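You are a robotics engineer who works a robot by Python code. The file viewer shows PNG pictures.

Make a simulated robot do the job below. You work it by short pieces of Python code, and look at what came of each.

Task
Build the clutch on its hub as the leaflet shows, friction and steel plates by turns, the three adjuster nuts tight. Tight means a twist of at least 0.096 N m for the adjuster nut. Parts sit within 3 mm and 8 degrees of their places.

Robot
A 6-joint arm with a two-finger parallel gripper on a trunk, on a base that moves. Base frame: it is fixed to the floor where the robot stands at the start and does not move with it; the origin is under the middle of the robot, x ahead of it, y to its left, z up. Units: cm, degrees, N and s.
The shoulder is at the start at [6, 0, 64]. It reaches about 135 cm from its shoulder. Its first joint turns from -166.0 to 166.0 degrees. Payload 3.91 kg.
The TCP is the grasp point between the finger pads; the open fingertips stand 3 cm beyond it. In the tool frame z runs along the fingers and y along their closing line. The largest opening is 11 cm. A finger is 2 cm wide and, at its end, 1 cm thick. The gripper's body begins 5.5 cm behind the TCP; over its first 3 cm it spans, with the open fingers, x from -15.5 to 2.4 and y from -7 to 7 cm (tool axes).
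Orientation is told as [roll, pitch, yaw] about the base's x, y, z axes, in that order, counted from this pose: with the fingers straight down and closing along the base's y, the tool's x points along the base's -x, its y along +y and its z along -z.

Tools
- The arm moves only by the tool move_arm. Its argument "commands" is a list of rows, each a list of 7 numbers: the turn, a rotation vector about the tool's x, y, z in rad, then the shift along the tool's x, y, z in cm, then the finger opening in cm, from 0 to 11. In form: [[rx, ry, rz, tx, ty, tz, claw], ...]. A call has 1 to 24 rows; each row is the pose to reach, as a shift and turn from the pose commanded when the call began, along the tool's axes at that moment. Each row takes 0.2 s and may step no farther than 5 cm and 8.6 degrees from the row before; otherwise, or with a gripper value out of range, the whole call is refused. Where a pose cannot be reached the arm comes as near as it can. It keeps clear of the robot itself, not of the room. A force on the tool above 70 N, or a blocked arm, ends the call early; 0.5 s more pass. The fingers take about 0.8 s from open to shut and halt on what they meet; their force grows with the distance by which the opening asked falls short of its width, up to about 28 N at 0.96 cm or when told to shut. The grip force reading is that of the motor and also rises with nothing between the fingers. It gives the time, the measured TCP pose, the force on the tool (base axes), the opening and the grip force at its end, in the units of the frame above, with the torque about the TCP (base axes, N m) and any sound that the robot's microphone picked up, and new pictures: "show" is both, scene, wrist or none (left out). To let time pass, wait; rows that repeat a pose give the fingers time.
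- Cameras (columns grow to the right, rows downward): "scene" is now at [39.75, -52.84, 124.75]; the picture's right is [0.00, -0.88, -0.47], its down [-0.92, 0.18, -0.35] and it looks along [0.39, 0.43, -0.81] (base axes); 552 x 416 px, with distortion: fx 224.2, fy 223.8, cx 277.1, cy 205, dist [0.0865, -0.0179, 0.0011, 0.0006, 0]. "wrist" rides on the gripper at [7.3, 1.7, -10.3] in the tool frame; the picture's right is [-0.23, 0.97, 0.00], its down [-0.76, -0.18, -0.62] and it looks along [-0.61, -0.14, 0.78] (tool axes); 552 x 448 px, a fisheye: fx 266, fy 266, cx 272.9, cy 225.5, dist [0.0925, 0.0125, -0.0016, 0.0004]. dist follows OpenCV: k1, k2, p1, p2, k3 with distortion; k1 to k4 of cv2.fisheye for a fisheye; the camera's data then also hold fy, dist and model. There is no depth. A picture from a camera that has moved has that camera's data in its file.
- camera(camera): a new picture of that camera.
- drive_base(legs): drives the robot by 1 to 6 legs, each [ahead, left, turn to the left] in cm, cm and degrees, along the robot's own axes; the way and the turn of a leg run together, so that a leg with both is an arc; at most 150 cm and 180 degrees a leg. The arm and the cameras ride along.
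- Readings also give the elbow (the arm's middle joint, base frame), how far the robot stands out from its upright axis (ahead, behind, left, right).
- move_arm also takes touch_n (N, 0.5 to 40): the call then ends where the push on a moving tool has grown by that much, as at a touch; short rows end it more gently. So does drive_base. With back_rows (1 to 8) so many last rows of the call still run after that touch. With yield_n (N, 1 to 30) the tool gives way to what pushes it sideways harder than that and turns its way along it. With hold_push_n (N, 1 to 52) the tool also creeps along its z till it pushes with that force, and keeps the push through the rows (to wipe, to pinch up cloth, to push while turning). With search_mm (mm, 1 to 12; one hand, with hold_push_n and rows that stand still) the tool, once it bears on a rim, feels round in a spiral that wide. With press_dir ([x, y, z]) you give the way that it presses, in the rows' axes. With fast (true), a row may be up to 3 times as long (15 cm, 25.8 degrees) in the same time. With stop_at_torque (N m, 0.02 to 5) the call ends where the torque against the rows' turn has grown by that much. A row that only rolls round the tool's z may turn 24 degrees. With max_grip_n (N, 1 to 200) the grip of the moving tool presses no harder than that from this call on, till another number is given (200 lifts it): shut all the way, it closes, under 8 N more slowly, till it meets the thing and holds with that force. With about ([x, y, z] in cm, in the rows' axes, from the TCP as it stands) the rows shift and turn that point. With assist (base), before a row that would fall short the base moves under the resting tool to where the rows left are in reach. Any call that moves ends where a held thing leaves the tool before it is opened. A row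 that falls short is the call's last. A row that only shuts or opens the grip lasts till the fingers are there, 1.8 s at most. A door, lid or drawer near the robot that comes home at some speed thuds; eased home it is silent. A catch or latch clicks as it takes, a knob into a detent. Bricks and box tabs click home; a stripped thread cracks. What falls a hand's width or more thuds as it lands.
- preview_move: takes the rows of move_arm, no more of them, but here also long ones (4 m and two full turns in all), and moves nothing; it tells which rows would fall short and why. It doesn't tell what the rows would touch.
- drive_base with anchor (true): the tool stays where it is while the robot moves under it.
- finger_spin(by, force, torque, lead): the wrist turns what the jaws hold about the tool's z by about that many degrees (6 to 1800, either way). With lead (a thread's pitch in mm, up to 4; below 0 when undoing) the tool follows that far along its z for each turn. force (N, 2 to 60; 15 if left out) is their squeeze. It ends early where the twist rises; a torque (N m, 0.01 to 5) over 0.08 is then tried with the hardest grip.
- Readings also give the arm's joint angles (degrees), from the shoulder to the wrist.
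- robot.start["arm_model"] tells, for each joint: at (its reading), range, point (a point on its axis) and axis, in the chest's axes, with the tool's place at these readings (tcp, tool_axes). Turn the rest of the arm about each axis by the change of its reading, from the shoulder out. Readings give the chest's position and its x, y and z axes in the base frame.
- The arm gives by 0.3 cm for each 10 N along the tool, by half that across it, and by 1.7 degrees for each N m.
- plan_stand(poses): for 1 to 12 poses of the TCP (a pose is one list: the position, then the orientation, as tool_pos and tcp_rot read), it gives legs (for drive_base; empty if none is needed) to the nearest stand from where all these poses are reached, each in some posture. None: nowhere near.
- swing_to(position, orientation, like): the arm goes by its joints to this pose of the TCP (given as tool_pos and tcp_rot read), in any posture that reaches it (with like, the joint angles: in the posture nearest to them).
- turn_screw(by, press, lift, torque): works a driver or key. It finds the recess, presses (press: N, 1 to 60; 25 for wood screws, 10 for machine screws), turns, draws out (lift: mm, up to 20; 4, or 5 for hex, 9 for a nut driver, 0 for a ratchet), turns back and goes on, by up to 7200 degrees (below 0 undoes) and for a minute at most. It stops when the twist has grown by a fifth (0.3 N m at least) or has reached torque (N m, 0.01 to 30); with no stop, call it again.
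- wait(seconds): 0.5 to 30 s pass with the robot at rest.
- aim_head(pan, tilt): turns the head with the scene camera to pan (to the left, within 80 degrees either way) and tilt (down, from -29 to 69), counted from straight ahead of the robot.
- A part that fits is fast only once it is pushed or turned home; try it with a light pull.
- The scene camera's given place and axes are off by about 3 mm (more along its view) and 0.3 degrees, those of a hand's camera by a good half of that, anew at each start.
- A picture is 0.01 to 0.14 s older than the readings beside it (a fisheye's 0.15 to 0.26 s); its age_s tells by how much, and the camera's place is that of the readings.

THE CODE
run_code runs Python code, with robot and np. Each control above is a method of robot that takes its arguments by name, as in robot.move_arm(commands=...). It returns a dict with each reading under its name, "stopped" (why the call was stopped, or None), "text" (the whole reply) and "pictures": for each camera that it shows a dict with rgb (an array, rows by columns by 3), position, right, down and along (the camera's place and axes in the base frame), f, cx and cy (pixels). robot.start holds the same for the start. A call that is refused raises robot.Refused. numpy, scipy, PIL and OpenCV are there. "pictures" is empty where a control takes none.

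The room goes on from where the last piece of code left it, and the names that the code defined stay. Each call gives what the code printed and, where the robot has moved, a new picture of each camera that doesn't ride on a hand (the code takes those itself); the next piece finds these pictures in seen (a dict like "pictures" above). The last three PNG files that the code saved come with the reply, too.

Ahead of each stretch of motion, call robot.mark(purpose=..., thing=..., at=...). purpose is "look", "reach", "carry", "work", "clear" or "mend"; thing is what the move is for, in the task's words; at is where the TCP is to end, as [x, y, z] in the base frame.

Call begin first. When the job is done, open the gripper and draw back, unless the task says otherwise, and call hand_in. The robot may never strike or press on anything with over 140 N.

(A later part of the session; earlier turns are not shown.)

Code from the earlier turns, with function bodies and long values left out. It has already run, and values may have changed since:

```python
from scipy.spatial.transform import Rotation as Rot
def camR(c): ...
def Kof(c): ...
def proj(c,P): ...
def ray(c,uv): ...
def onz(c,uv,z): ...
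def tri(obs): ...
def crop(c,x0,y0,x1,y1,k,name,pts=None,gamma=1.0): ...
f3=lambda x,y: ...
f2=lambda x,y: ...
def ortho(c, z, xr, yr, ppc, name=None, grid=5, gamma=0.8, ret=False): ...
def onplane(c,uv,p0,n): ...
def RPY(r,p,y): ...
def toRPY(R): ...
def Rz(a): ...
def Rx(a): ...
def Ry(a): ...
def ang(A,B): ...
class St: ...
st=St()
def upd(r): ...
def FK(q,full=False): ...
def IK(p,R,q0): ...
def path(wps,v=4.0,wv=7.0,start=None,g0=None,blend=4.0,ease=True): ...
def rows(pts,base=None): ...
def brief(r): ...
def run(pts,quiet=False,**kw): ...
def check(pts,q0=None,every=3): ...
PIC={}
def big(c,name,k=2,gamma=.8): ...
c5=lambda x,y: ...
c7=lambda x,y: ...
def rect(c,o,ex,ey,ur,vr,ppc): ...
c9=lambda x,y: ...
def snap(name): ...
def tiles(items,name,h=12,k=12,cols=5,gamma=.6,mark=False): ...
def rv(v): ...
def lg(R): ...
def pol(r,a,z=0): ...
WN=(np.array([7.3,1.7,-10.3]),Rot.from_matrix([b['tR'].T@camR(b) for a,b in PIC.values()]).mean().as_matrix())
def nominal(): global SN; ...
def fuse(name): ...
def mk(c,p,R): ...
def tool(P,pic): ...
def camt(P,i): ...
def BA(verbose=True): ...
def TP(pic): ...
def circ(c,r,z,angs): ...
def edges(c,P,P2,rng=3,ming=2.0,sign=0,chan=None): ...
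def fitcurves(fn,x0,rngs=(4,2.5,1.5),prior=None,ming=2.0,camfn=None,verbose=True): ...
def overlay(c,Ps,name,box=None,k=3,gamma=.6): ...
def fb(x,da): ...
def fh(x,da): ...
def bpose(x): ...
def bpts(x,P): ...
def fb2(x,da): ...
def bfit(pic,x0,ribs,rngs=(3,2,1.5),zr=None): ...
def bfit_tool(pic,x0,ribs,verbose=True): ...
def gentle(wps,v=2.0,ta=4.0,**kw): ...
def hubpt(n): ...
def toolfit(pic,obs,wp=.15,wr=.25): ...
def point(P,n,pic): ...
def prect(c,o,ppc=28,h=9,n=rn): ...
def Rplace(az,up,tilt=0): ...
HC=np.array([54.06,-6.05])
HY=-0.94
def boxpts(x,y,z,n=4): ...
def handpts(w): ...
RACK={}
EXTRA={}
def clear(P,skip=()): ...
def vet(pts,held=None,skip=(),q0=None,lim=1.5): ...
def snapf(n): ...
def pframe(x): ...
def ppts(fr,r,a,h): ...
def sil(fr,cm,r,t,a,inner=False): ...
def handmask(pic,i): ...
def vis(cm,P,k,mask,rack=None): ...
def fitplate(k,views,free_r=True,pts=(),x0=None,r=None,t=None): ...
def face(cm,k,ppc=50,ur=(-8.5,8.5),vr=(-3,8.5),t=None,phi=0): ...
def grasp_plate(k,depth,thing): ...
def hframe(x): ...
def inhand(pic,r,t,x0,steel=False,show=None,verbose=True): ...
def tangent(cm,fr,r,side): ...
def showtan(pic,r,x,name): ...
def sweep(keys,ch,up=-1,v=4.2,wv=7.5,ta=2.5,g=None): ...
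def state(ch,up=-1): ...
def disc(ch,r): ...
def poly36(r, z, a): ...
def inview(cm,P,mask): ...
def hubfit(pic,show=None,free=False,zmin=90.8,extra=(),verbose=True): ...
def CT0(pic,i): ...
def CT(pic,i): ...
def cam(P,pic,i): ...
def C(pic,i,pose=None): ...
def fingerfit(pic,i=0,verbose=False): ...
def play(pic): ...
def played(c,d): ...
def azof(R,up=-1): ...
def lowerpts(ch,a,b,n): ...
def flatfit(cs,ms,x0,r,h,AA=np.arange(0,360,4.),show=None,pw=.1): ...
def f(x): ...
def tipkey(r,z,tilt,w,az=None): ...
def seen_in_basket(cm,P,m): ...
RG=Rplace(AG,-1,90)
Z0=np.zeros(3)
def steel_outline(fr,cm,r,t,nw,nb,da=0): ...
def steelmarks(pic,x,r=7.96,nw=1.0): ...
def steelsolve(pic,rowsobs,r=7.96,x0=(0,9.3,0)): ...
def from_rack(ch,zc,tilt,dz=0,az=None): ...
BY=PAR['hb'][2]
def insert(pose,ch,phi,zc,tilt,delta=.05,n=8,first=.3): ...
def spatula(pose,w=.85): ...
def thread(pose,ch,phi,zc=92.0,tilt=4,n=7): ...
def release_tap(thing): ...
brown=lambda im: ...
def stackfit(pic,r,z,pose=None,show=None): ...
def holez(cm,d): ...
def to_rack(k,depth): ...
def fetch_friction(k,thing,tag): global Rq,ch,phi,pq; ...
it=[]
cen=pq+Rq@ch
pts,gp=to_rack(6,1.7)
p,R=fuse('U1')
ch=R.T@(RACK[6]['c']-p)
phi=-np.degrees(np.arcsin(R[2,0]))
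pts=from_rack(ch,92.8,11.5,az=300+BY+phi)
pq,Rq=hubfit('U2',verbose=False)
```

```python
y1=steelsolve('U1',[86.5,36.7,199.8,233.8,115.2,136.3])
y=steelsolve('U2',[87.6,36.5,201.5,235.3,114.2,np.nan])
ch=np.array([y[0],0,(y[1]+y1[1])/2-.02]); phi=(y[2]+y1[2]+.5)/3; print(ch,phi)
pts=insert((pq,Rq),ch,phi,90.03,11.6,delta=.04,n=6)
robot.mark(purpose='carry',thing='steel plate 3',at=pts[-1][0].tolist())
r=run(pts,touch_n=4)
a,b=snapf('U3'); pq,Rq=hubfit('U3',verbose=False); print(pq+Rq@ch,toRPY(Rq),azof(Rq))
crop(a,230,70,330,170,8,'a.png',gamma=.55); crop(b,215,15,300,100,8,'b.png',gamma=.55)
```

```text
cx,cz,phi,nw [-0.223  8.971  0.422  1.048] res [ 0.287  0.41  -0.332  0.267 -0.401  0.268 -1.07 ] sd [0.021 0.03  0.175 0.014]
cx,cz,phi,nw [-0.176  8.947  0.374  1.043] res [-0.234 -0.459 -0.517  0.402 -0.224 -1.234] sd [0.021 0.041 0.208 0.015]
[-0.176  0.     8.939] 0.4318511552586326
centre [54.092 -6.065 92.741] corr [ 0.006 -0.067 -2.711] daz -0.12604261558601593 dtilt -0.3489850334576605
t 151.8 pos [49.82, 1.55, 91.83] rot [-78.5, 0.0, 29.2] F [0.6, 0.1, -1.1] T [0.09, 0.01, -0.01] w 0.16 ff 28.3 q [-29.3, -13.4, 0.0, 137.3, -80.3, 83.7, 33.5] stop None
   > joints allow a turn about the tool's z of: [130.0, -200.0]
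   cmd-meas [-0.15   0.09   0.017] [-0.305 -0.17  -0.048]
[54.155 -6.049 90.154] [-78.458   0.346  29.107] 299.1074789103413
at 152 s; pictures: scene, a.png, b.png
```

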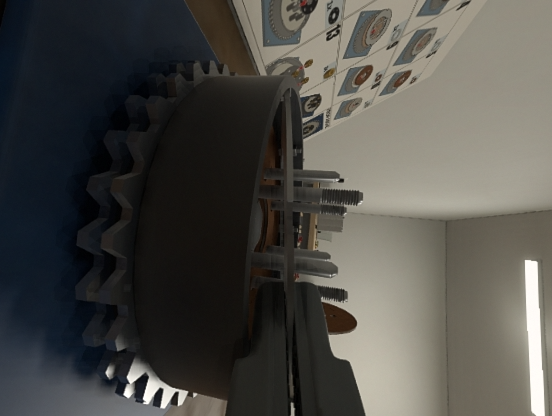

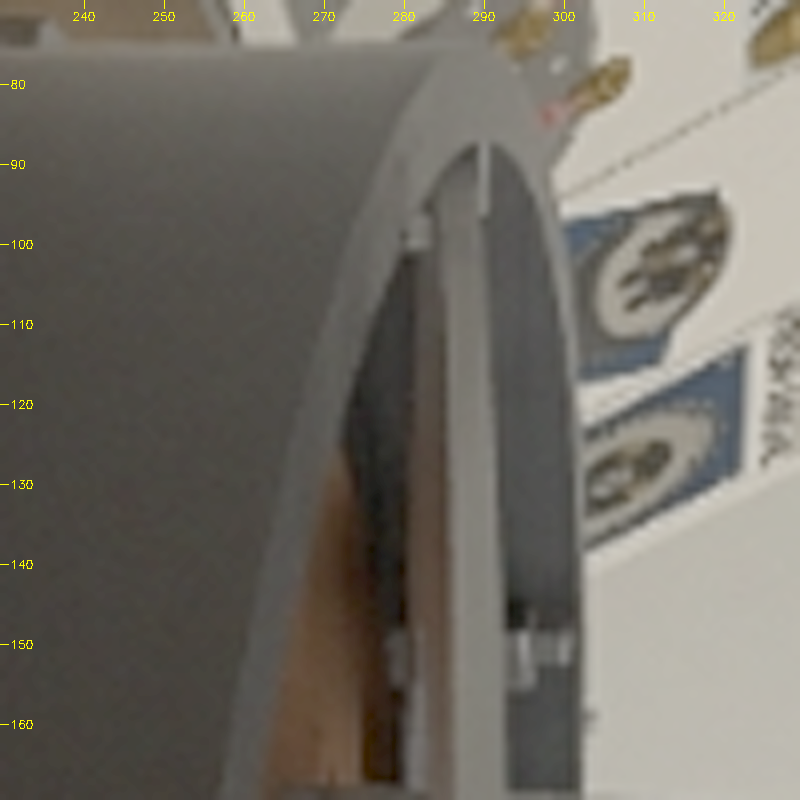

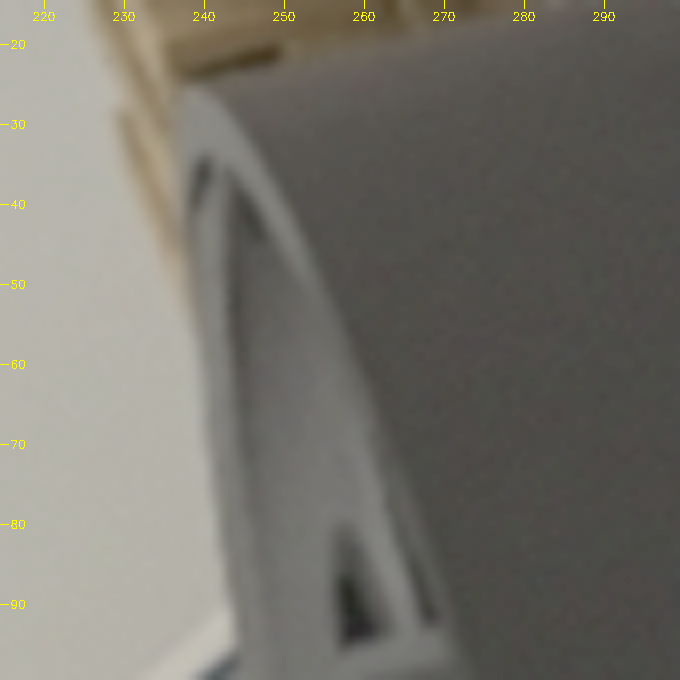

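```python
pts=[(p+np.array([-.04,-.07,0]),R,g) for p,R,g in spatula((pq,Rq))]; vet([(p-(st.cmd[0]-pq),R,g) for p,R,g in pts],lim=.15)
robot.mark(purpose='clear',thing='steel plate 3',at=pts[-1][0].tolist())
r=run(pts+[pts[-1]])
a,b=snapf('U4'); big(b,'b.png',2,.7)
x=stackfit('U4',4.92,88.7,show=('a.png',(205,75,375,320),4))
```

```text
tip r,z 5.85558978667347 91.18609992063887 edge z 91.56273391494514
rows 8 q lo [-29. -19. 125. -81.  75.   9.] hi [-24. -13. 137. -51.  84.  34.] max step 6.9
t 154.2 pos [49.2, 2.47, 96.94] rot [-48.4, -0.4, 29.0] F [0.7, -0.5, -0.2] T [0.0, 0.0, 0.0] w 0.9 ff 0.1 q [-23.9, -19.0, 0.0, 125.3, -50.3, 75.2, 9.4] stop None
   > joints allow a turn about the tool's z of: [160.0, -180.0]
   cmd-meas [-0.208  0.23  -0.05 ] [-0.587  0.131  0.151]
n/mad [(96, 120, 0.23), (82, 99, 0.44)]
top face [54.091 -6.064 88.652  0.325  0.24 ]
at 154 s; pictures: scene, b.png, a.png
```

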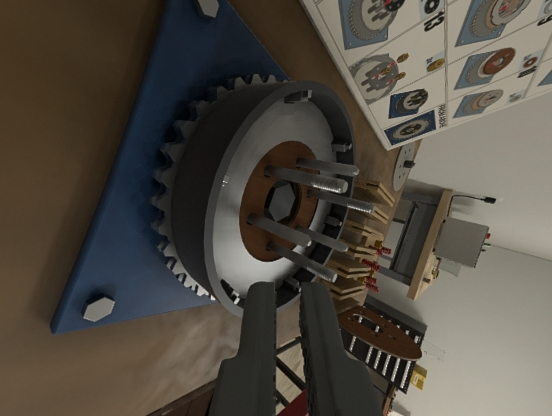

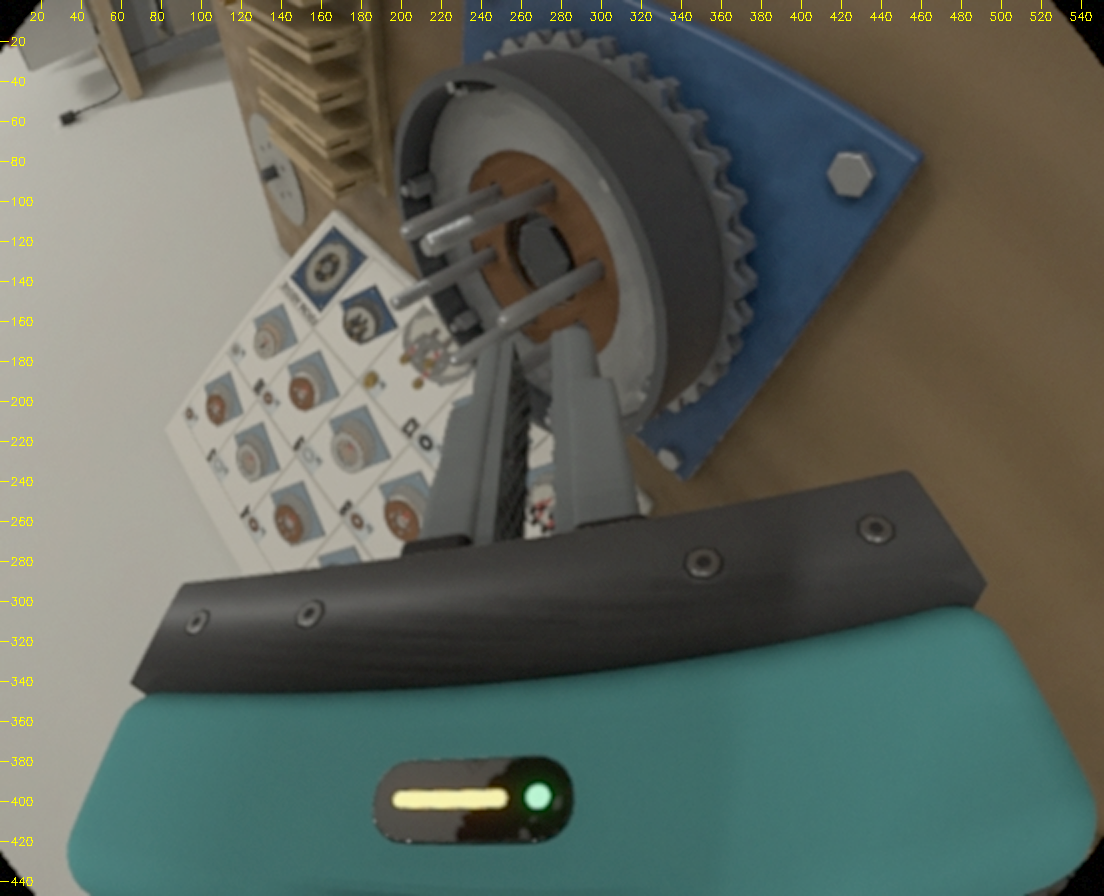

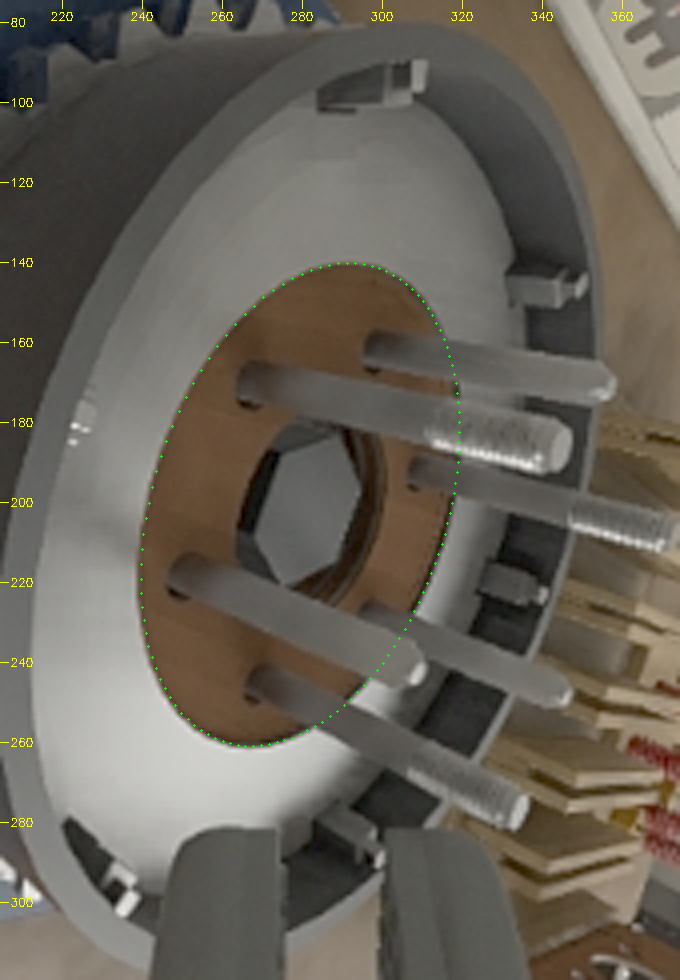

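```python
fetch_friction(0,'friction plate 4','V')
cm=CT('V2',0); u=proj(cm,tangent(cm,hframe([*ch,0,0,0]),7.27,-1))[0]; print(u); tiles([(cm,u)],'b.png',h=14,k=14,cols=1)
```

```text
rows 15 q lo [ -24.  -24.  105.  -50.   68. -133.] hi [ 44. -11. 125.   2.  88.   9.] max step 17.0
t 158.5 pos [40.23, -33.04, 100.31] rot [0.2, -0.4, 89.0] F [0.4, -1.1, 0.5] T [-0.01, -0.02, -0.01] w 1.71 ff 0.0 q [44.2, -11.6, 0.0, 108.6, 0.1, 83.3, -133.2] stop None
   > joints allow a turn about the tool's z of: [300.0, -30.0]
   cmd-meas [-0.13  0.21  0.33] [-0.403 -0.193  0.049]
t 159.1 pos [40.11, -33.19, 100.18] rot [0.3, -0.4, 89.0] F [0.3, -0.2, 0.5] T [-0.06, -0.02, 0.03] w 0.34 ff 28.0 q [44.2, -11.5, 0.0, 108.5, 0.2, 83.4, -133.2] stop None
   > mean force: [0.08, 0.03, -0.1]
   > joints allow a turn about the tool's z of: [300.0, -30.0]
   cmd-meas [-0.01  0.36  0.46] [-0.405 -0.293  0.049]
[-0.164 -0.003  8.197] phi 0.3828775817430034
rows 20 q lo [ -29.  -30.  102.  -88.   58. -133.] hi [ 44. -12. 137.   4.  93.  33.] max step 17.1
t 164.3 pos [50.01, 0.57, 95.6] rot [-86.5, -0.1, 29.4] F [0.8, 0.1, -1.7] T [0.08, 0.07, 0.01] w 0.34 ff 28.0 q [-28.6, -14.2, 0.0, 136.8, -87.5, 87.3, 32.8] stop None
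   > mean force: [-0.03, -0.03, -1.23]
   > joints allow a turn about the tool's z of: [140.0, -200.0]
   cmd-meas [-0.153  0.407  0.029] [-0.484 -0.159  0.192]
[54.179 -6.41  95.084] [-86.494  -0.16   29.447] 299.447103676862 [ 0.001 -0.021]
[array([286.641, 104.551]), array([244.383,  48.087])]
[array([286.65 , 104.319]), array([244.383,  48.087])]
[287.405 386.288]
at 164 s; pictures: scene, c.png, b.png
```

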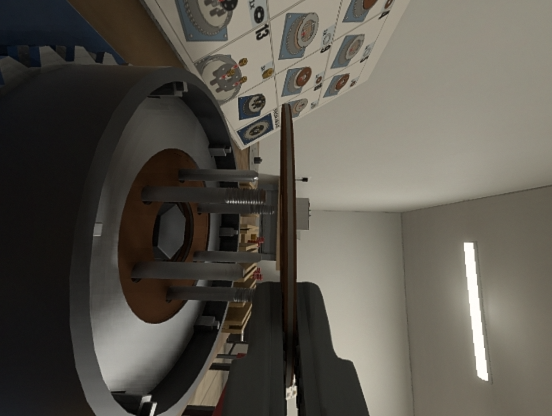

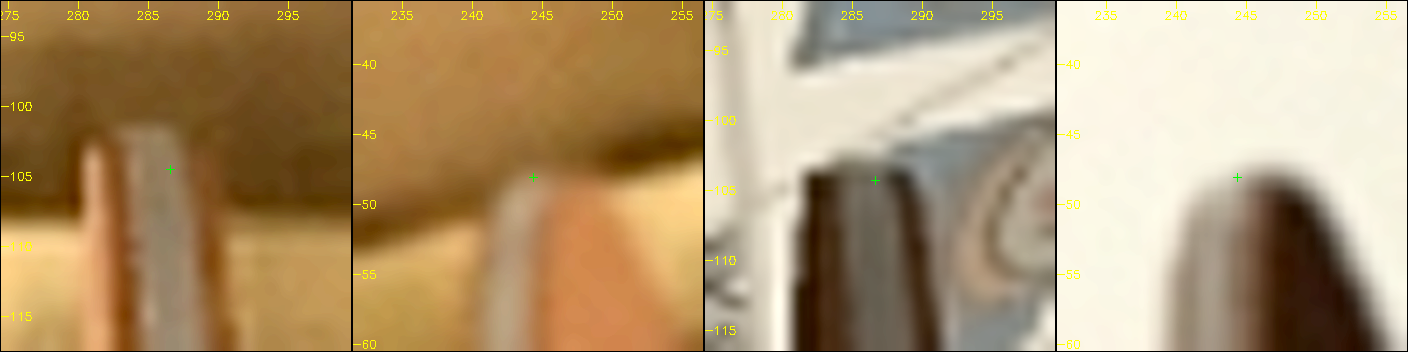

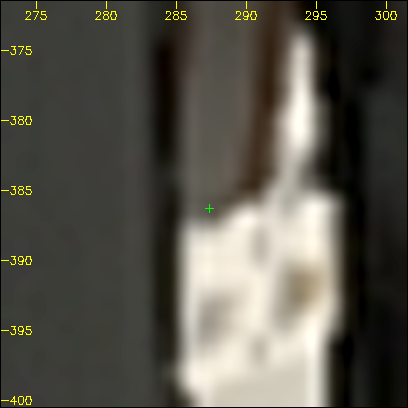

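```python
def resync(pics):
    D=[];P=[];Q=[]
    for k in pics:
        a=dict(PIC[k][0]); b=PIC[k][1]; cp,cR=a['cmd']; R=Rot.from_matrix([a['tR'],camR(b)@WN[1].T,camR(a)@SN[1].T]).mean().as_matrix()
        p=np.mean([a['tp'],b['position']-R@WN[0],a['position']-R@SN[0]],0); D.append(R@cR.T); P.append(p); Q.append(cp)
    dR=Rot.from_matrix(D).mean().as_matrix(); t=np.mean([p-dR@q for p,q in zip(P,Q)],0)
    new=(dR@st.cmd[0]+t,dR@st.cmd[1]); print('resync',new[0]-st.cmd[0],lg(dR),'resid',np.std([p-dR@q-t for p,q in zip(P,Q)],0)); st.cmd=new
pq,Rq=hubfit('V2',verbose=False)
resync(['S4','T1','T2','T3','T4','U1','U2','U3','U4','V1','V2'])
ch=np.array([-.21,0,8.17]); phi=.6
pts=thread((pq,Rq),ch,phi)
robot.mark(purpose='carry',thing='friction plate 4',at=pts[-1][0].tolist())
r=run(pts,touch_n=5)
a,b=snapf('V3'); pq,Rq=hubfit('V3',zmin=90.6,verbose=False); cen=pq+Rq@ch; print(cen,toRPY(Rq),azof(Rq))
if cen[2]<92.3 and np.linalg.norm(st.F[:2])<6:
    r=release_tap('friction plate 4'); a,b=snapf('V4')
    x=stackfit('V4',7.21,89.0,show=('a.png',(180,80,370,350),4))
```

```text
resync [ 0.056 -0.193  0.01 ] [ 0.43   0.162 -0.014] resid [0.073 0.067 0.093]
centre [54.188 -6.373 95.086] corr [-0.128  0.303 -3.086] daz 0.2128963231380112 dtilt 0.4945014271793715
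t 166.4 pos [49.88, 1.0, 92.63] rot [-86.1, 0.0, 29.8] F [0.3, 0.0, -1.4] T [0.06, 0.06, 0.0] w 0.34 ff 28.1 q [-29.2, -12.6, 0.0, 138.9, -87.2, 87.2, 36.3] stop None
   > joints allow a turn about the tool's z of: [130.0, -200.0]
   cmd-meas [-0.118  0.068 -0.006] [ 0.042  0.024 -0.009]
[54.078 -5.942 92.224] [-86.502   0.538  29.768] 299.76753210226457
corner z0 91.0772601327039
rows 10 q lo [-32. -18. 129. -87.  73.  16.] hi [-24. -13. 139. -60.  89.  36.] max step 6.0
t 169.2 pos [50.16, 0.83, 93.61] rot [-57.1, -0.1, 29.8] F [-0.3, -0.4, -0.1] T [0.01, 0.02, 0.01] w 0.85 ff 0.1 q [-23.9, -17.6, 0.0, 130.4, -60.8, 73.1, 16.8] stop None
   > joints allow a turn about the tool's z of: [150.0, -190.0]
   cmd-meas [-0.073  0.06   0.102] [ 0.037  0.136 -0.009]
n/mad [(49, 62, 0.36), (33, 42, 0.62)]
top face [54.01  -5.933 89.129 -1.146  0.693]
at 169 s; pictures: scene, a.png
```

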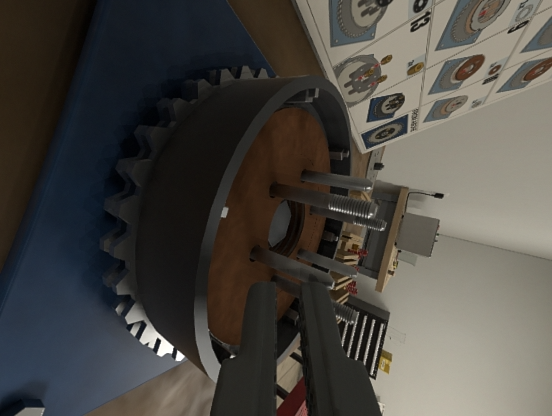

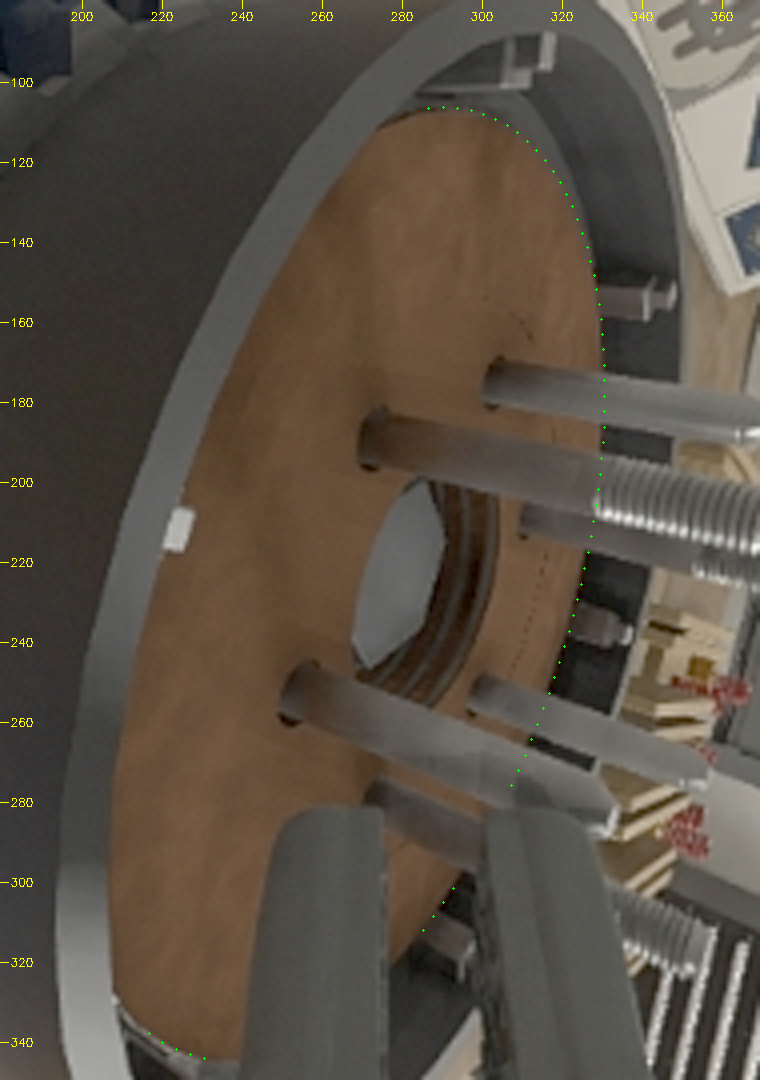

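```python
holez(C('V4',0,hubfit('V4',verbose=False)),{60:(273,189),120:(254.5,252.5),180:(274.5,279),240:(299.5,253),300:(312,209.5),0:(303,175)})
s0=C('start',0); sl1=C('L1',0); wp0=C('P0',1); ss1=C('S1',0)
H=[(1160,291),(1220,292),(1231,338),(1177,378),(1119,372),(1112,331)]
for z in (84.4,84.6):
    P=onz(s0,[f3(*h) for h in H],z); print(P.mean(0),np.linalg.norm(P-P.mean(0),axis=1),np.degrees(np.arctan2(*(P-P.mean(0))[:,1::-1].T)))
print('knob top',tri([(s0,f3(1166,311)),(sl1,f3(1362,967)),(wp0,f2(899,453))]))
print('hole',tri([(s0,f3(1177,378)),(sl1,f3(1379,1060))]),tri([(s0,f3(1119,372)),(sl1,f3(1307,1018))]))
crop(sl1,420,295,480,365,12,'a.png',gamma=.6); crop(s0,365,85,415,135,14,'b.png',gamma=.6); crop(ss1,385,320,440,375,12,'c.png',gamma=.6)
```

```text
{60: (np.float64(88.99), np.float64(1.0)), 120: (np.float64(89.04), np.float64(1.0)), 180: (np.float64(89.15), np.float64(0.2)), 240: (np.float64(89.13), np.float64(0.9)), 300: (np.float64(89.11), np.float64(1.7)), 0: (np.float64(89.0), np.float64(1.0))}
[ 74.172 -55.456  84.4  ] [3.654 3.638 3.663 3.612 3.581 3.604] [  -0.873  -60.213 -122.037  179.083  118.605   59.872]
[ 74.002 -55.441  84.6  ] [3.636 3.62  3.645 3.595 3.563 3.586] [  -0.873  -60.213 -122.037  179.083  118.605   59.872]
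knob top (array([ 74.049, -55.465,  86.668]), [array([ 0.2, -0.3]), array([-0.1,  1.1]), array([0.8, 0.2])])
hole (array([ 70.487, -55.4  ,  84.557]), [array([ 0. , -0.2]), array([-0. ,  0.3])]) (array([ 72.354, -52.314,  84.534]), [array([ 0., -0.]), array([-0.,  0.])])
at 169 s; pictures: a.png, b.png, c.png
```

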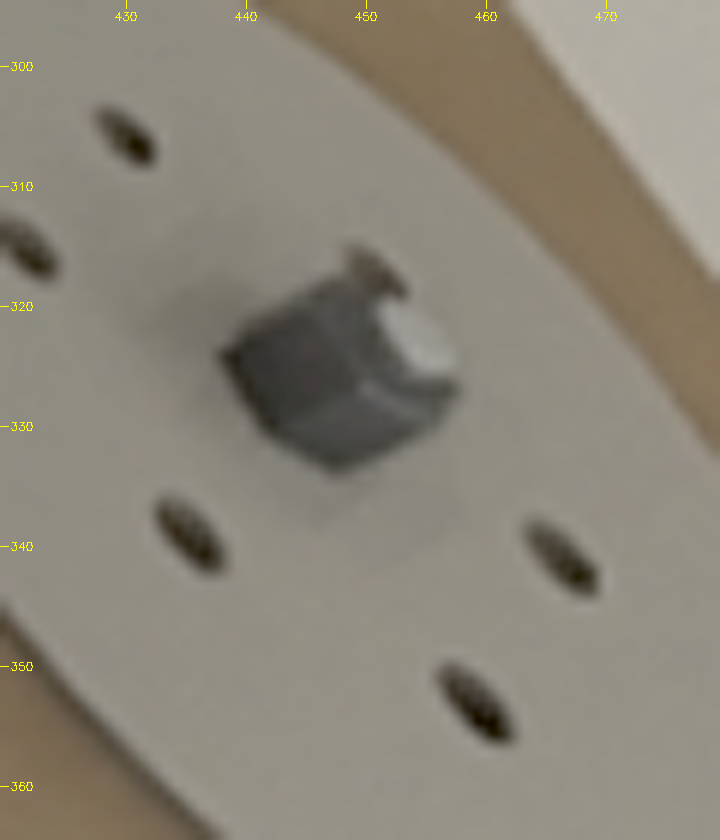

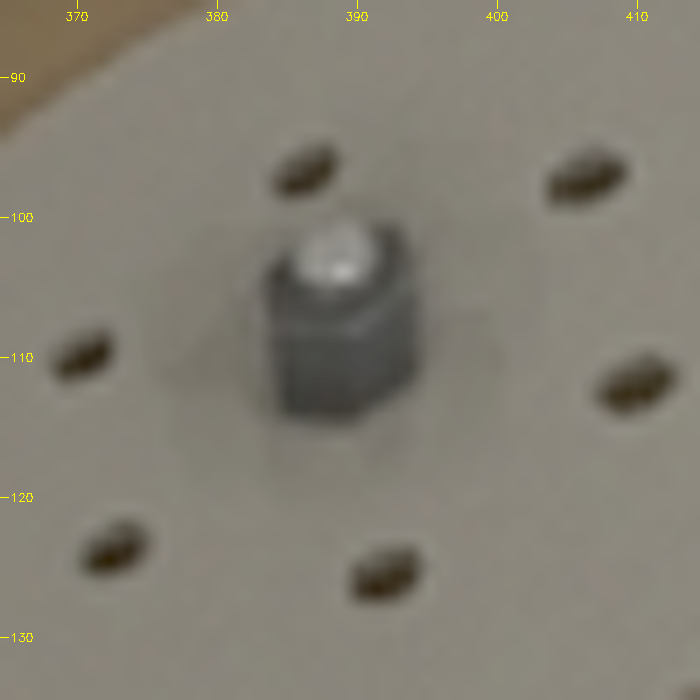

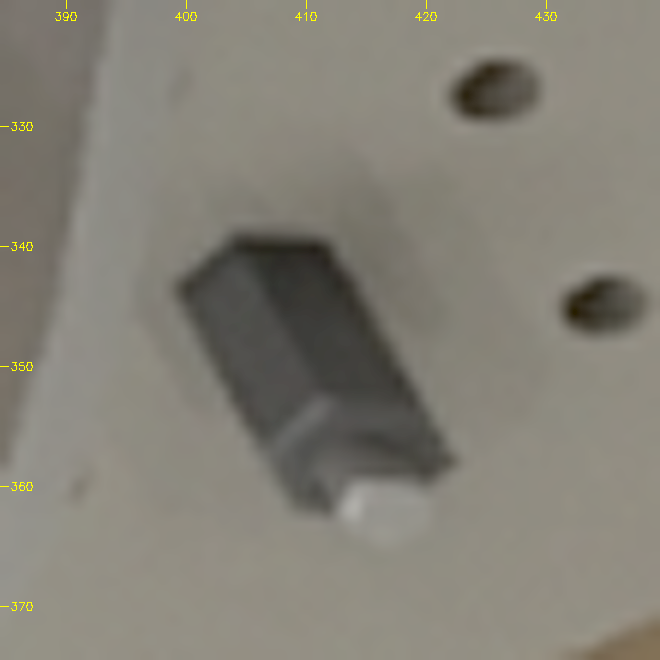

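```python
EXTRA['springs']=(np.array([47.3,-51.4,86.5]),np.array([7.3,7.3,2.3]))
PP=np.array([74.05,-55.45]); s=state(Z0); R_pp=Rplace(269.1,-1,90); print(toRPY(R_pp))
keys=[s,(s[0]-.2,s[1]+.3,s[2]+4.5,s[3]-2,s[4]+12,1.5),(53,-10,101,288,72,2.4),(60,-36,99,272,90,3.2),(70,-52,95.5,269.1,90,3.2),(*PP,92.3,269.1,90,3.2,1.3)]
pts=sweep(keys,Z0,v=4.7,wv=8.1,ta=2.3); vet(pts,lim=2.0)
robot.mark(purpose='reach',thing='pressure plate',at=[*PP,92.3])
r=run(pts+[pts[-1]])
a,b=snapf('W0'); big(a,'a.png',2,.7); big(b,'b.png',2,.7)
```

```text
[-0.   0.  -0.9]
0 [50.   1.  94.4] ['fing-basket 1.8', 'fing-studs 1.1'] 
rows 20 q lo [-24. -19.  66. -61.  73. -38.] hi [ 39.  29. 130.   0.  85.  17.] max step 8.3
t 174.2 pos [74.21, -55.71, 92.25] rot [0.2, 0.1, -1.0] F [-0.2, -0.1, 0.8] T [0.02, 0.03, 0.0] w 3.18 ff 0.0 q [39.3, 28.9, 0.0, 66.4, 0.1, 84.7, -38.4] stop None
   > joints allow a turn about the tool's z of: [210.0, -130.0]
   cmd-meas [-0.16  0.26  0.05] [-0.202 -0.097  0.1  ]
at 174 s; pictures: scene, a.png, b.png
```

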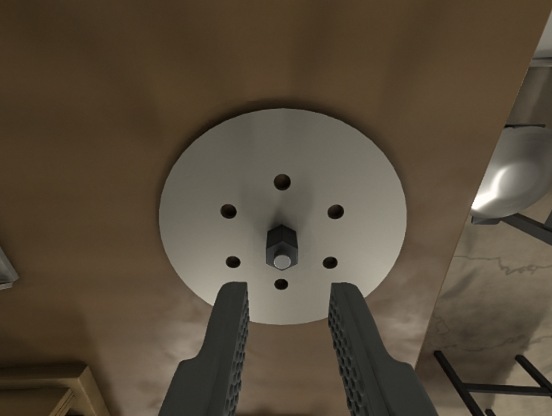

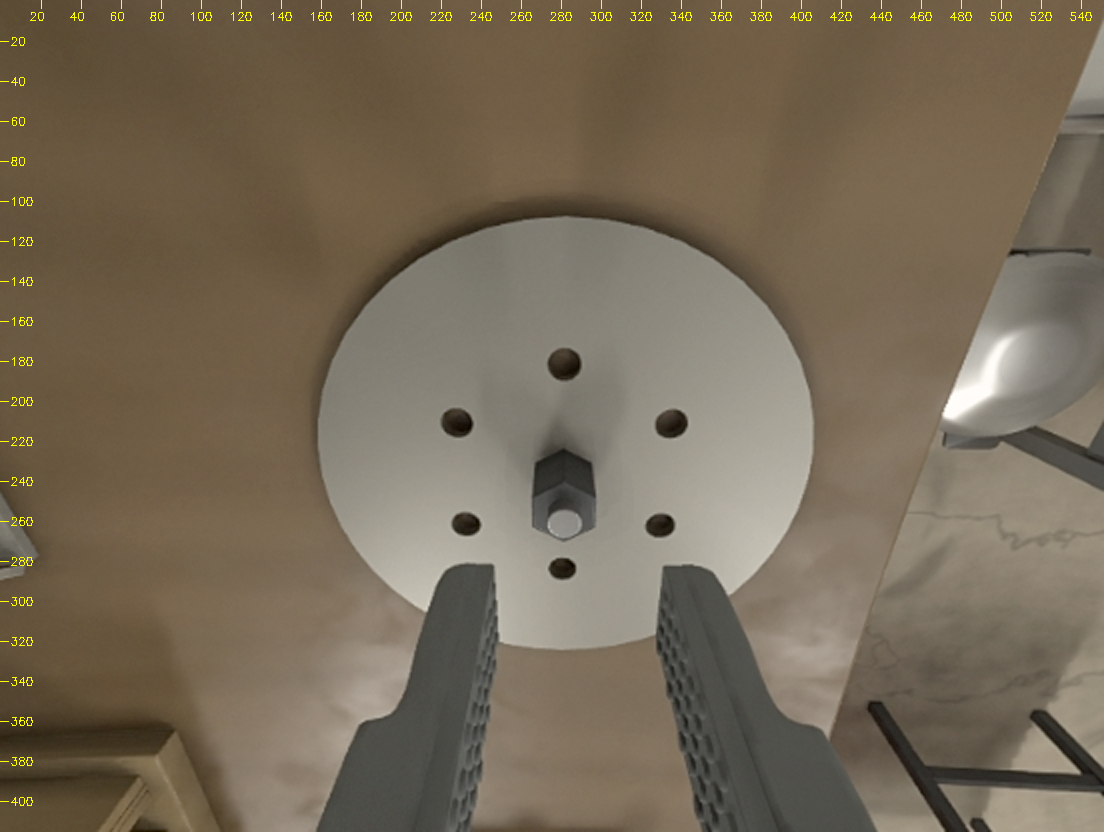

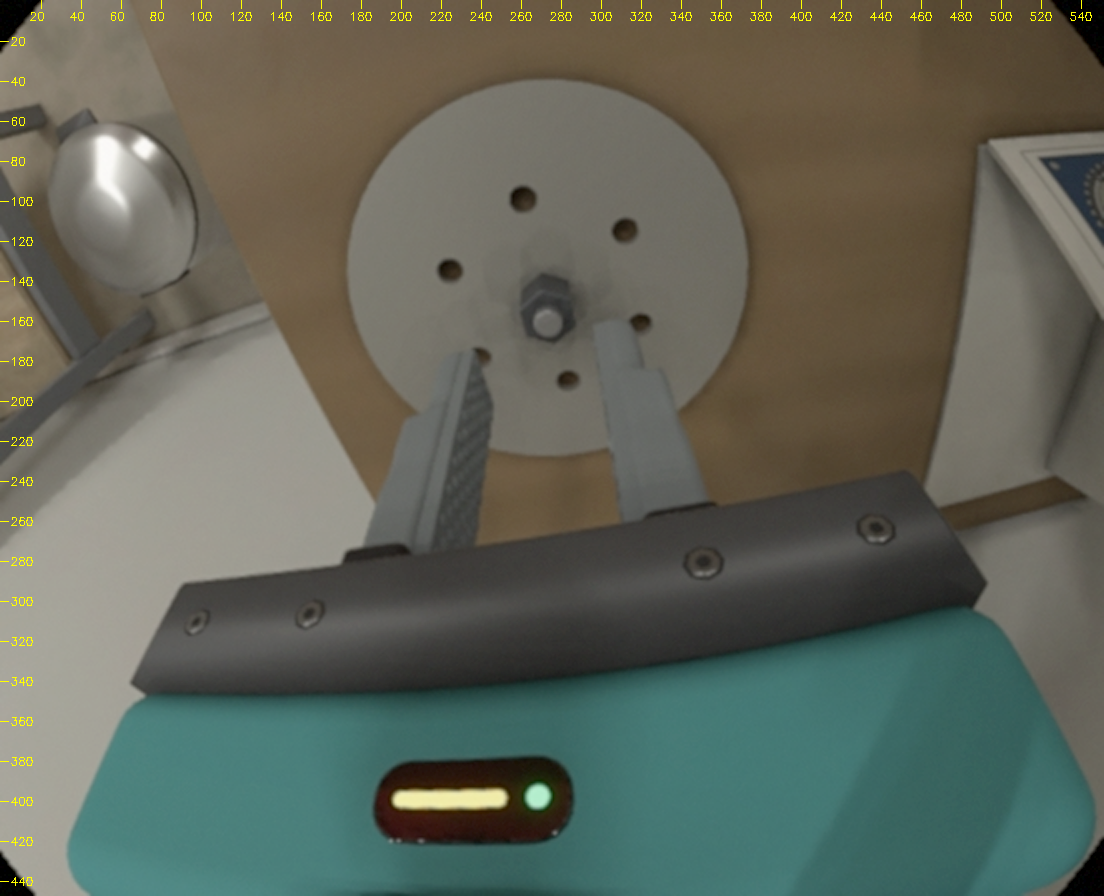

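```python
def holedfit(cs,ms,x0,ro,rh=.44,free=True,ri=None,rngs=(4,2.5,1.5),prior=None,verbose=True,skip=()):
    """x: centre of top face(3), rotvec(3), ro, rh"""
    A1=np.arange(0,360,4.); A2=np.arange(0,360,20.)
    def cur(x,da):
        R=rv(x[3:6]); r1,r2=(x[6],x[7]) if free else (ro,rh); L=[circ((0,0),r1,0,A1+da)]+[circ(pol(3.61,a)[:2],r2,0,A2+da*3) for a in range(0,360,60) if a not in skip]
        if ri: L.append(circ((0,0),x[8] if free else ri,0,A1[::2]+da))
        return [x[:3]+P@R.T for P in L]
    x0=np.r_[x0,([ro,rh]+([ri] if ri else [])) if free else []]; sel=[[inview(c,P,m) for P in cur(x0,0)] for c,m in zip(cs,ms)]
    fn=lambda x,da:[(c,P[s]) for c,ss in zip(cs,sel) for P,s in zip(cur(x,da),ss) if s.sum()>1]
    return fitcurves(fn,x0,rngs,prior=prior,verbose=verbose),fn
cs=[C('W0',i) for i in(0,1)]; ms=[handmask('W0',i) for i in(0,1)]
c0=tri([(cs[0],f2(564,364)),(cs[1],f2(568,380))])[0]-pol(3.61,-1); print(c0)
xp,fn=holedfit(cs,ms,[*c0,0,0,-1],7.3); print(xp)
print('knob top',tri([(cs[0],f2(564,523)),(cs[1],f2(547,321))]),'hex',onz(cs[0],[f2(532,496),f2(596,497),f2(564,482)],86.3))
p,R=fuse('W0'); d=np.r_[xp[:2],xp[2]+3.25]-p; print('move',d,'dyaw',xp[5]-toRPY(R)[2])
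gp=st.cmd[0]+d; gR=Rz(xp[5]-toRPY(R)[2])@st.cmd[1]
robot.mark(purpose='reach',thing='pressure plate',at=gp.tolist())
r=run(path([(gp,gR,2.6)],v=2.5)); r=run([(gp,gR,0)]); snapf('W1')
```

```text
[ 74.072 -55.382  84.384]
n/mad [(74, 74, 0.14), (18, 18, 0.16), (18, 18, 0.29), (18, 18, 0.17), (18, 18, 0.14), (18, 18, 0.1), (18, 18, 0.14), (73, 73, 0.36), (18, 18, 0.29), (6, 7, 0.21), (18, 18, 0.33), (18, 18, 0.32), (18, 18, 0.71)]
[ 74.094 -55.402  84.418  -0.107   0.071  -0.941   7.281   0.455]
knob top (array([ 74.032, -55.397,  86.621]), [array([-0.4, -0. ]), array([-0.3,  0.1])]) hex [[ 74.653 -54.582  86.3  ]
 [ 74.609 -56.269  86.3  ]
 [ 75.077 -55.429  86.3  ]]
move [-0.061  0.234 -4.598] dyaw -0.015319579135650407
t 175.7 pos [74.12, -55.26, 87.84] rot [-0.2, 0.1, -1.1] F [0.1, -0.1, -0.7] T [0.03, -0.01, -0.01] w 2.58 ff 0.0 q [39.1, 28.6, 0.0, 71.5, 0.0, 79.6, -38.2] stop None
   > joints allow a turn about the tool's z of: [210.0, -130.0]
   cmd-meas [-0.131  0.044 -0.138] [ 0.198 -0.104  0.185]
t 176.3 pos [74.11, -55.26, 87.85] rot [-0.2, 0.1, -1.1] F [0.4, -0.7, 0.8] T [0.13, 0.06, 0.03] w 1.95 ff 27.7 q [39.1, 28.6, 0.0, 71.4, -0.1, 79.6, -38.2] stop None
   > mean force: [-0.24, -0.61, 0.31]
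   > joints allow a turn about the tool's z of: [210.0, -130.0]
   cmd-meas [-0.121  0.044 -0.148] [ 0.198 -0.104  0.185]
at 176 s; pictures: scene
```

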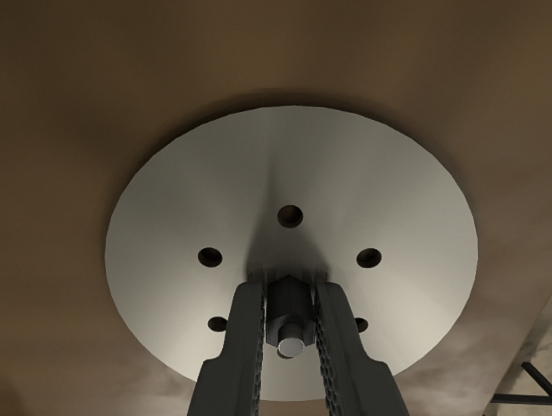

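```python
held=np.vstack([circ((0,0),r_,3.8,np.arange(0,360,15.)) for r_ in(7.3,5)]); p=st.cmd[0]
tR=RPY(0,0,HY); 
pts=path([(p+[-.5,.3,4],None,0,2.5),((62,-44,96.5),None,0),((55,-20,99.6),tR,0),((*HC,99.6),tR,0),((*HC,98.7),tR,0,1.0)],v=3.8,blend=7); vet(pts,held,lim=.9)
robot.mark(purpose='carry',thing='pressure plate',at=[*HC,98.7])
r=run(pts+[pts[-1]]*2)
a,b=snapf('W2'); big(a,'a.png',2,.7); big(b,'b.png',2,.7)
```

```text
0 [ 73.9 -55.2  88.3] ['held-table 0.4'] 
rows 20 q lo [  7. -11.  70.  -0.  80. -38.] hi [ 39.  29. 110.   0.  82.  -6.] max step 4.3
t 181.5 pos [54.07, -6.05, 98.65] rot [-0.1, 0.2, -1.1] F [0.4, 0.1, -2.6] T [0.01, -0.03, 0.03] w 1.95 ff 27.5 q [7.2, -10.8, 0.0, 109.5, 0.0, 81.1, -6.3] stop None
   > mean force: [-0.03, 0.13, -2.63]
   > joints allow a turn about the tool's z of: [170.0, -160.0]
   cmd-meas [-0.01  0.    0.05] [ 0.096 -0.202  0.16 ]
at 182 s; pictures: scene, a.png, b.png
```

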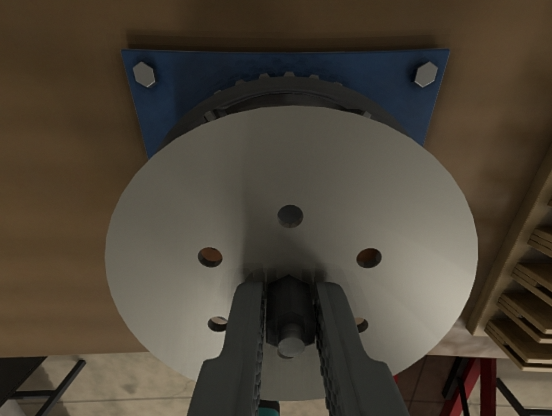

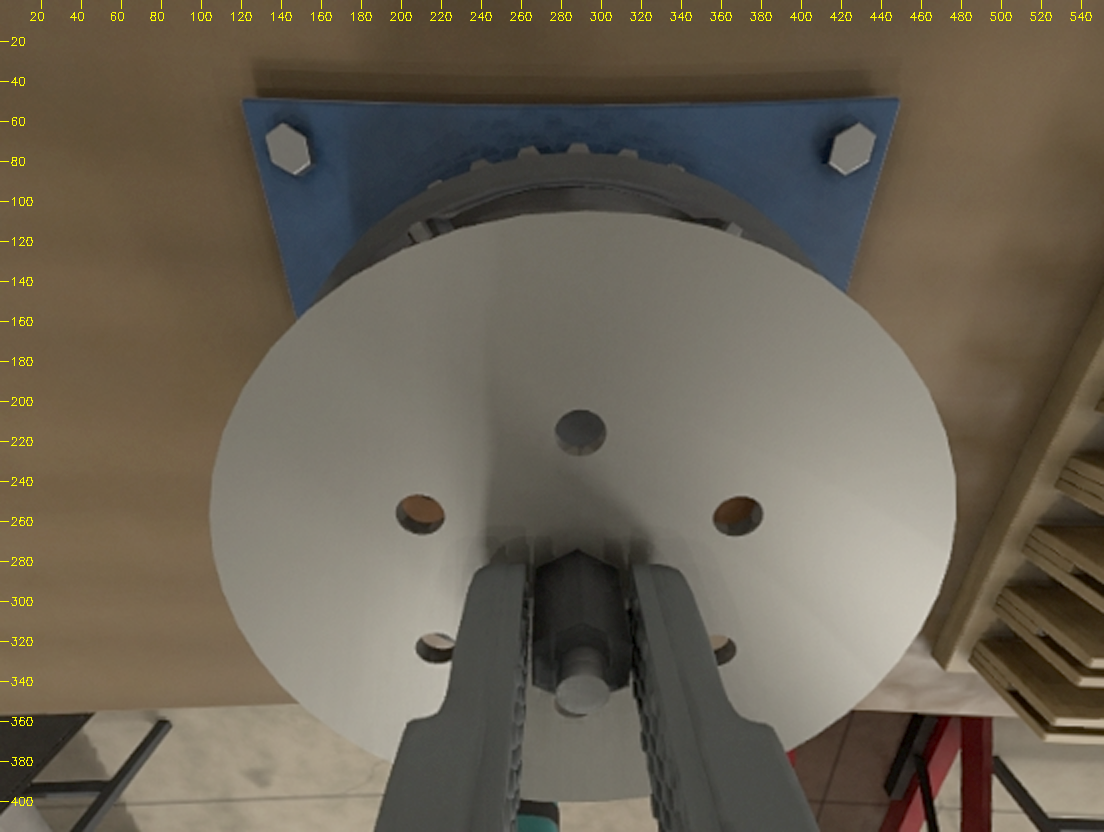

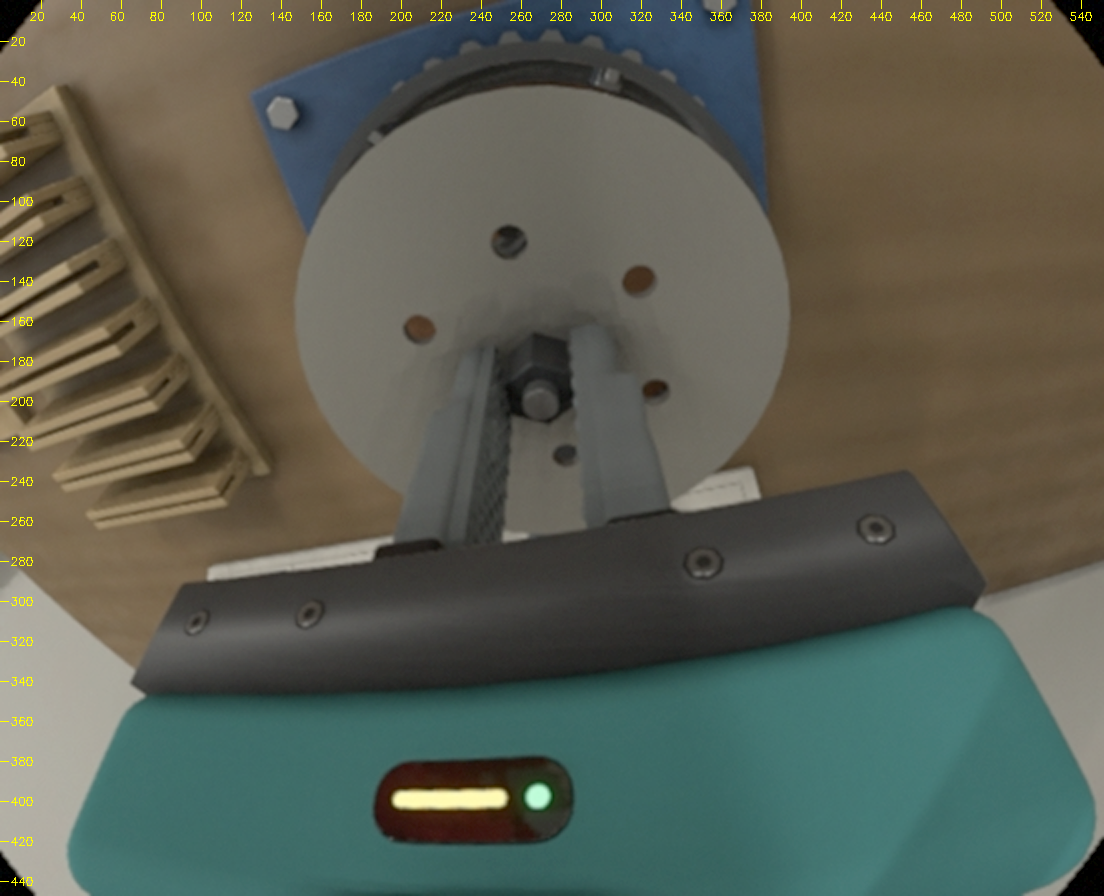

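```python
def boltfit(pic,extra=(),verbose=True,wp=.3,wr=.15):
    """tool pose from the base's bolt heads (hex edges) and top edges of the base"""
    p0,R_=fuse(pic); ct=[CT(pic,0),CT(pic,1)]; ms=[handmask(pic,0),handmask(pic,1)]
    def cams(x): p=p0+x[:3]; R=rv(x[3:6])@R_; return [mk(c,p+R@c['position'],R@camR(c)) for c in ct]
    def cur(da):
        L=[]
        for n in('bFL','bFR','bNL','bNR'):
            c=hubpt(n); V=[c+pol(BOLT[0],HY+a) for a in range(0,420,60)]
            L.append(np.vstack([V[i]+(V[i+1]-V[i])*(np.array([.25,.5,.75])[:,None]+da*.1) for i in range(6)]))
        return L
    cs0=cams(np.zeros(6)); sel=[[inview(c,P,m)&unhid(c,P) for P in cur(0)] for c,m in zip(cs0,ms)]
    fn=lambda x,da:[(c,P[s],0,lambda im:im[...,0]) for c,ss in zip(cams(x),sel) for P,s in zip(cur(da),ss) if s.sum()>12]
    def pr(x):
        o=list(x[:3]/wp)+list(x[3:6]/wr); cs=cams(x)
        for i,n,uv in extra: o+=list(2*(proj(cs[i],hubpt(n) if isinstance(n,str) else n)[0]-uv))
        return np.array(o)
    x=fitcurves(fn,np.zeros(6),(5,3,2),prior=pr,ming=3,verbose=verbose)
    if verbose: print('boltfit shift',x)
    return p0+x[:3],rv(x[3:6])@R_
def unhid(c,P,z=95.3,r=7.6):
    o=c['position']; ok=np.ones(len(P),bool)
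    for zz,rr in((z,r),(90.4,8.8),(86.5,9.5)):
        t=(zz-o[2])/(P[:,2]-o[2]); X=o+(P-o)*t[:,None]; ok&=np.linalg.norm(X[:,:2]-HC,axis=1)>rr
    return ok
BOLT=[.78]
print(np.linalg.norm(onz(C('B9',0),[(150.4,62),(141.3,67),(160,67.5),(162.5,80.5),(144,80)],85.46)-hubpt('bFL'),axis=1))
pb,Rb=boltfit('B9'); print(pb-TP('B9')[0])
pb,Rb=boltfit('W2'); cs=[C('W2',i,(pb,Rb)) for i in(0,1)]; ms=[handmask('W2',i) for i in(0,1)]
xp,fn=holedfit(cs,ms,[*pb[:2],pb[2]-3.4,0,0,-1],7.28,.455,free=False); print(pb,toRPY(Rb),xp)
overlay(cs[0],[a[1] for a in fn(xp,0) if a[0] is cs[0]]+[hubpt(n)+circ((0,0),.78,0,np.arange(0,360,60.)+HY) for n in('bFL','bFR')]+[poly36(8.577,90.39,np.arange(-50,50,4.))],'a.png',(90,30,490,416),3)
```

```text
[0.646 0.653 0.732 0.73  0.688]
n/mad [(15, 18, 0.34), (17, 18, 0.88), (18, 18, 0.46)]
boltfit shift [ 0.014  0.067 -0.009 -0.012 -0.028 -0.101]
[0.046 0.015 0.148]
n/mad [(14, 18, 0.73), (14, 18, 0.67), (18, 18, 0.49)]
boltfit shift [ 0.047  0.015  0.045 -0.012 -0.015 -0.051]
n/mad [(73, 73, 0.21), (18, 18, 0.51), (18, 18, 0.38), (9, 9, 0.2), (8, 18, 0.23), (4, 4, 0.57), (18, 18, 0.4), (67, 67, 0.47), (7, 7, 0.42), (10, 10, 0.16), (18, 18, 0.09), (18, 18, 0.38), (18, 18, 0.59)]
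[54.118 -6.058 98.751] [-0.073  0.084 -0.974] [54.178 -6.068 95.404 -0.182  0.041 -1.077]
at 182 s; pictures: a.png
```

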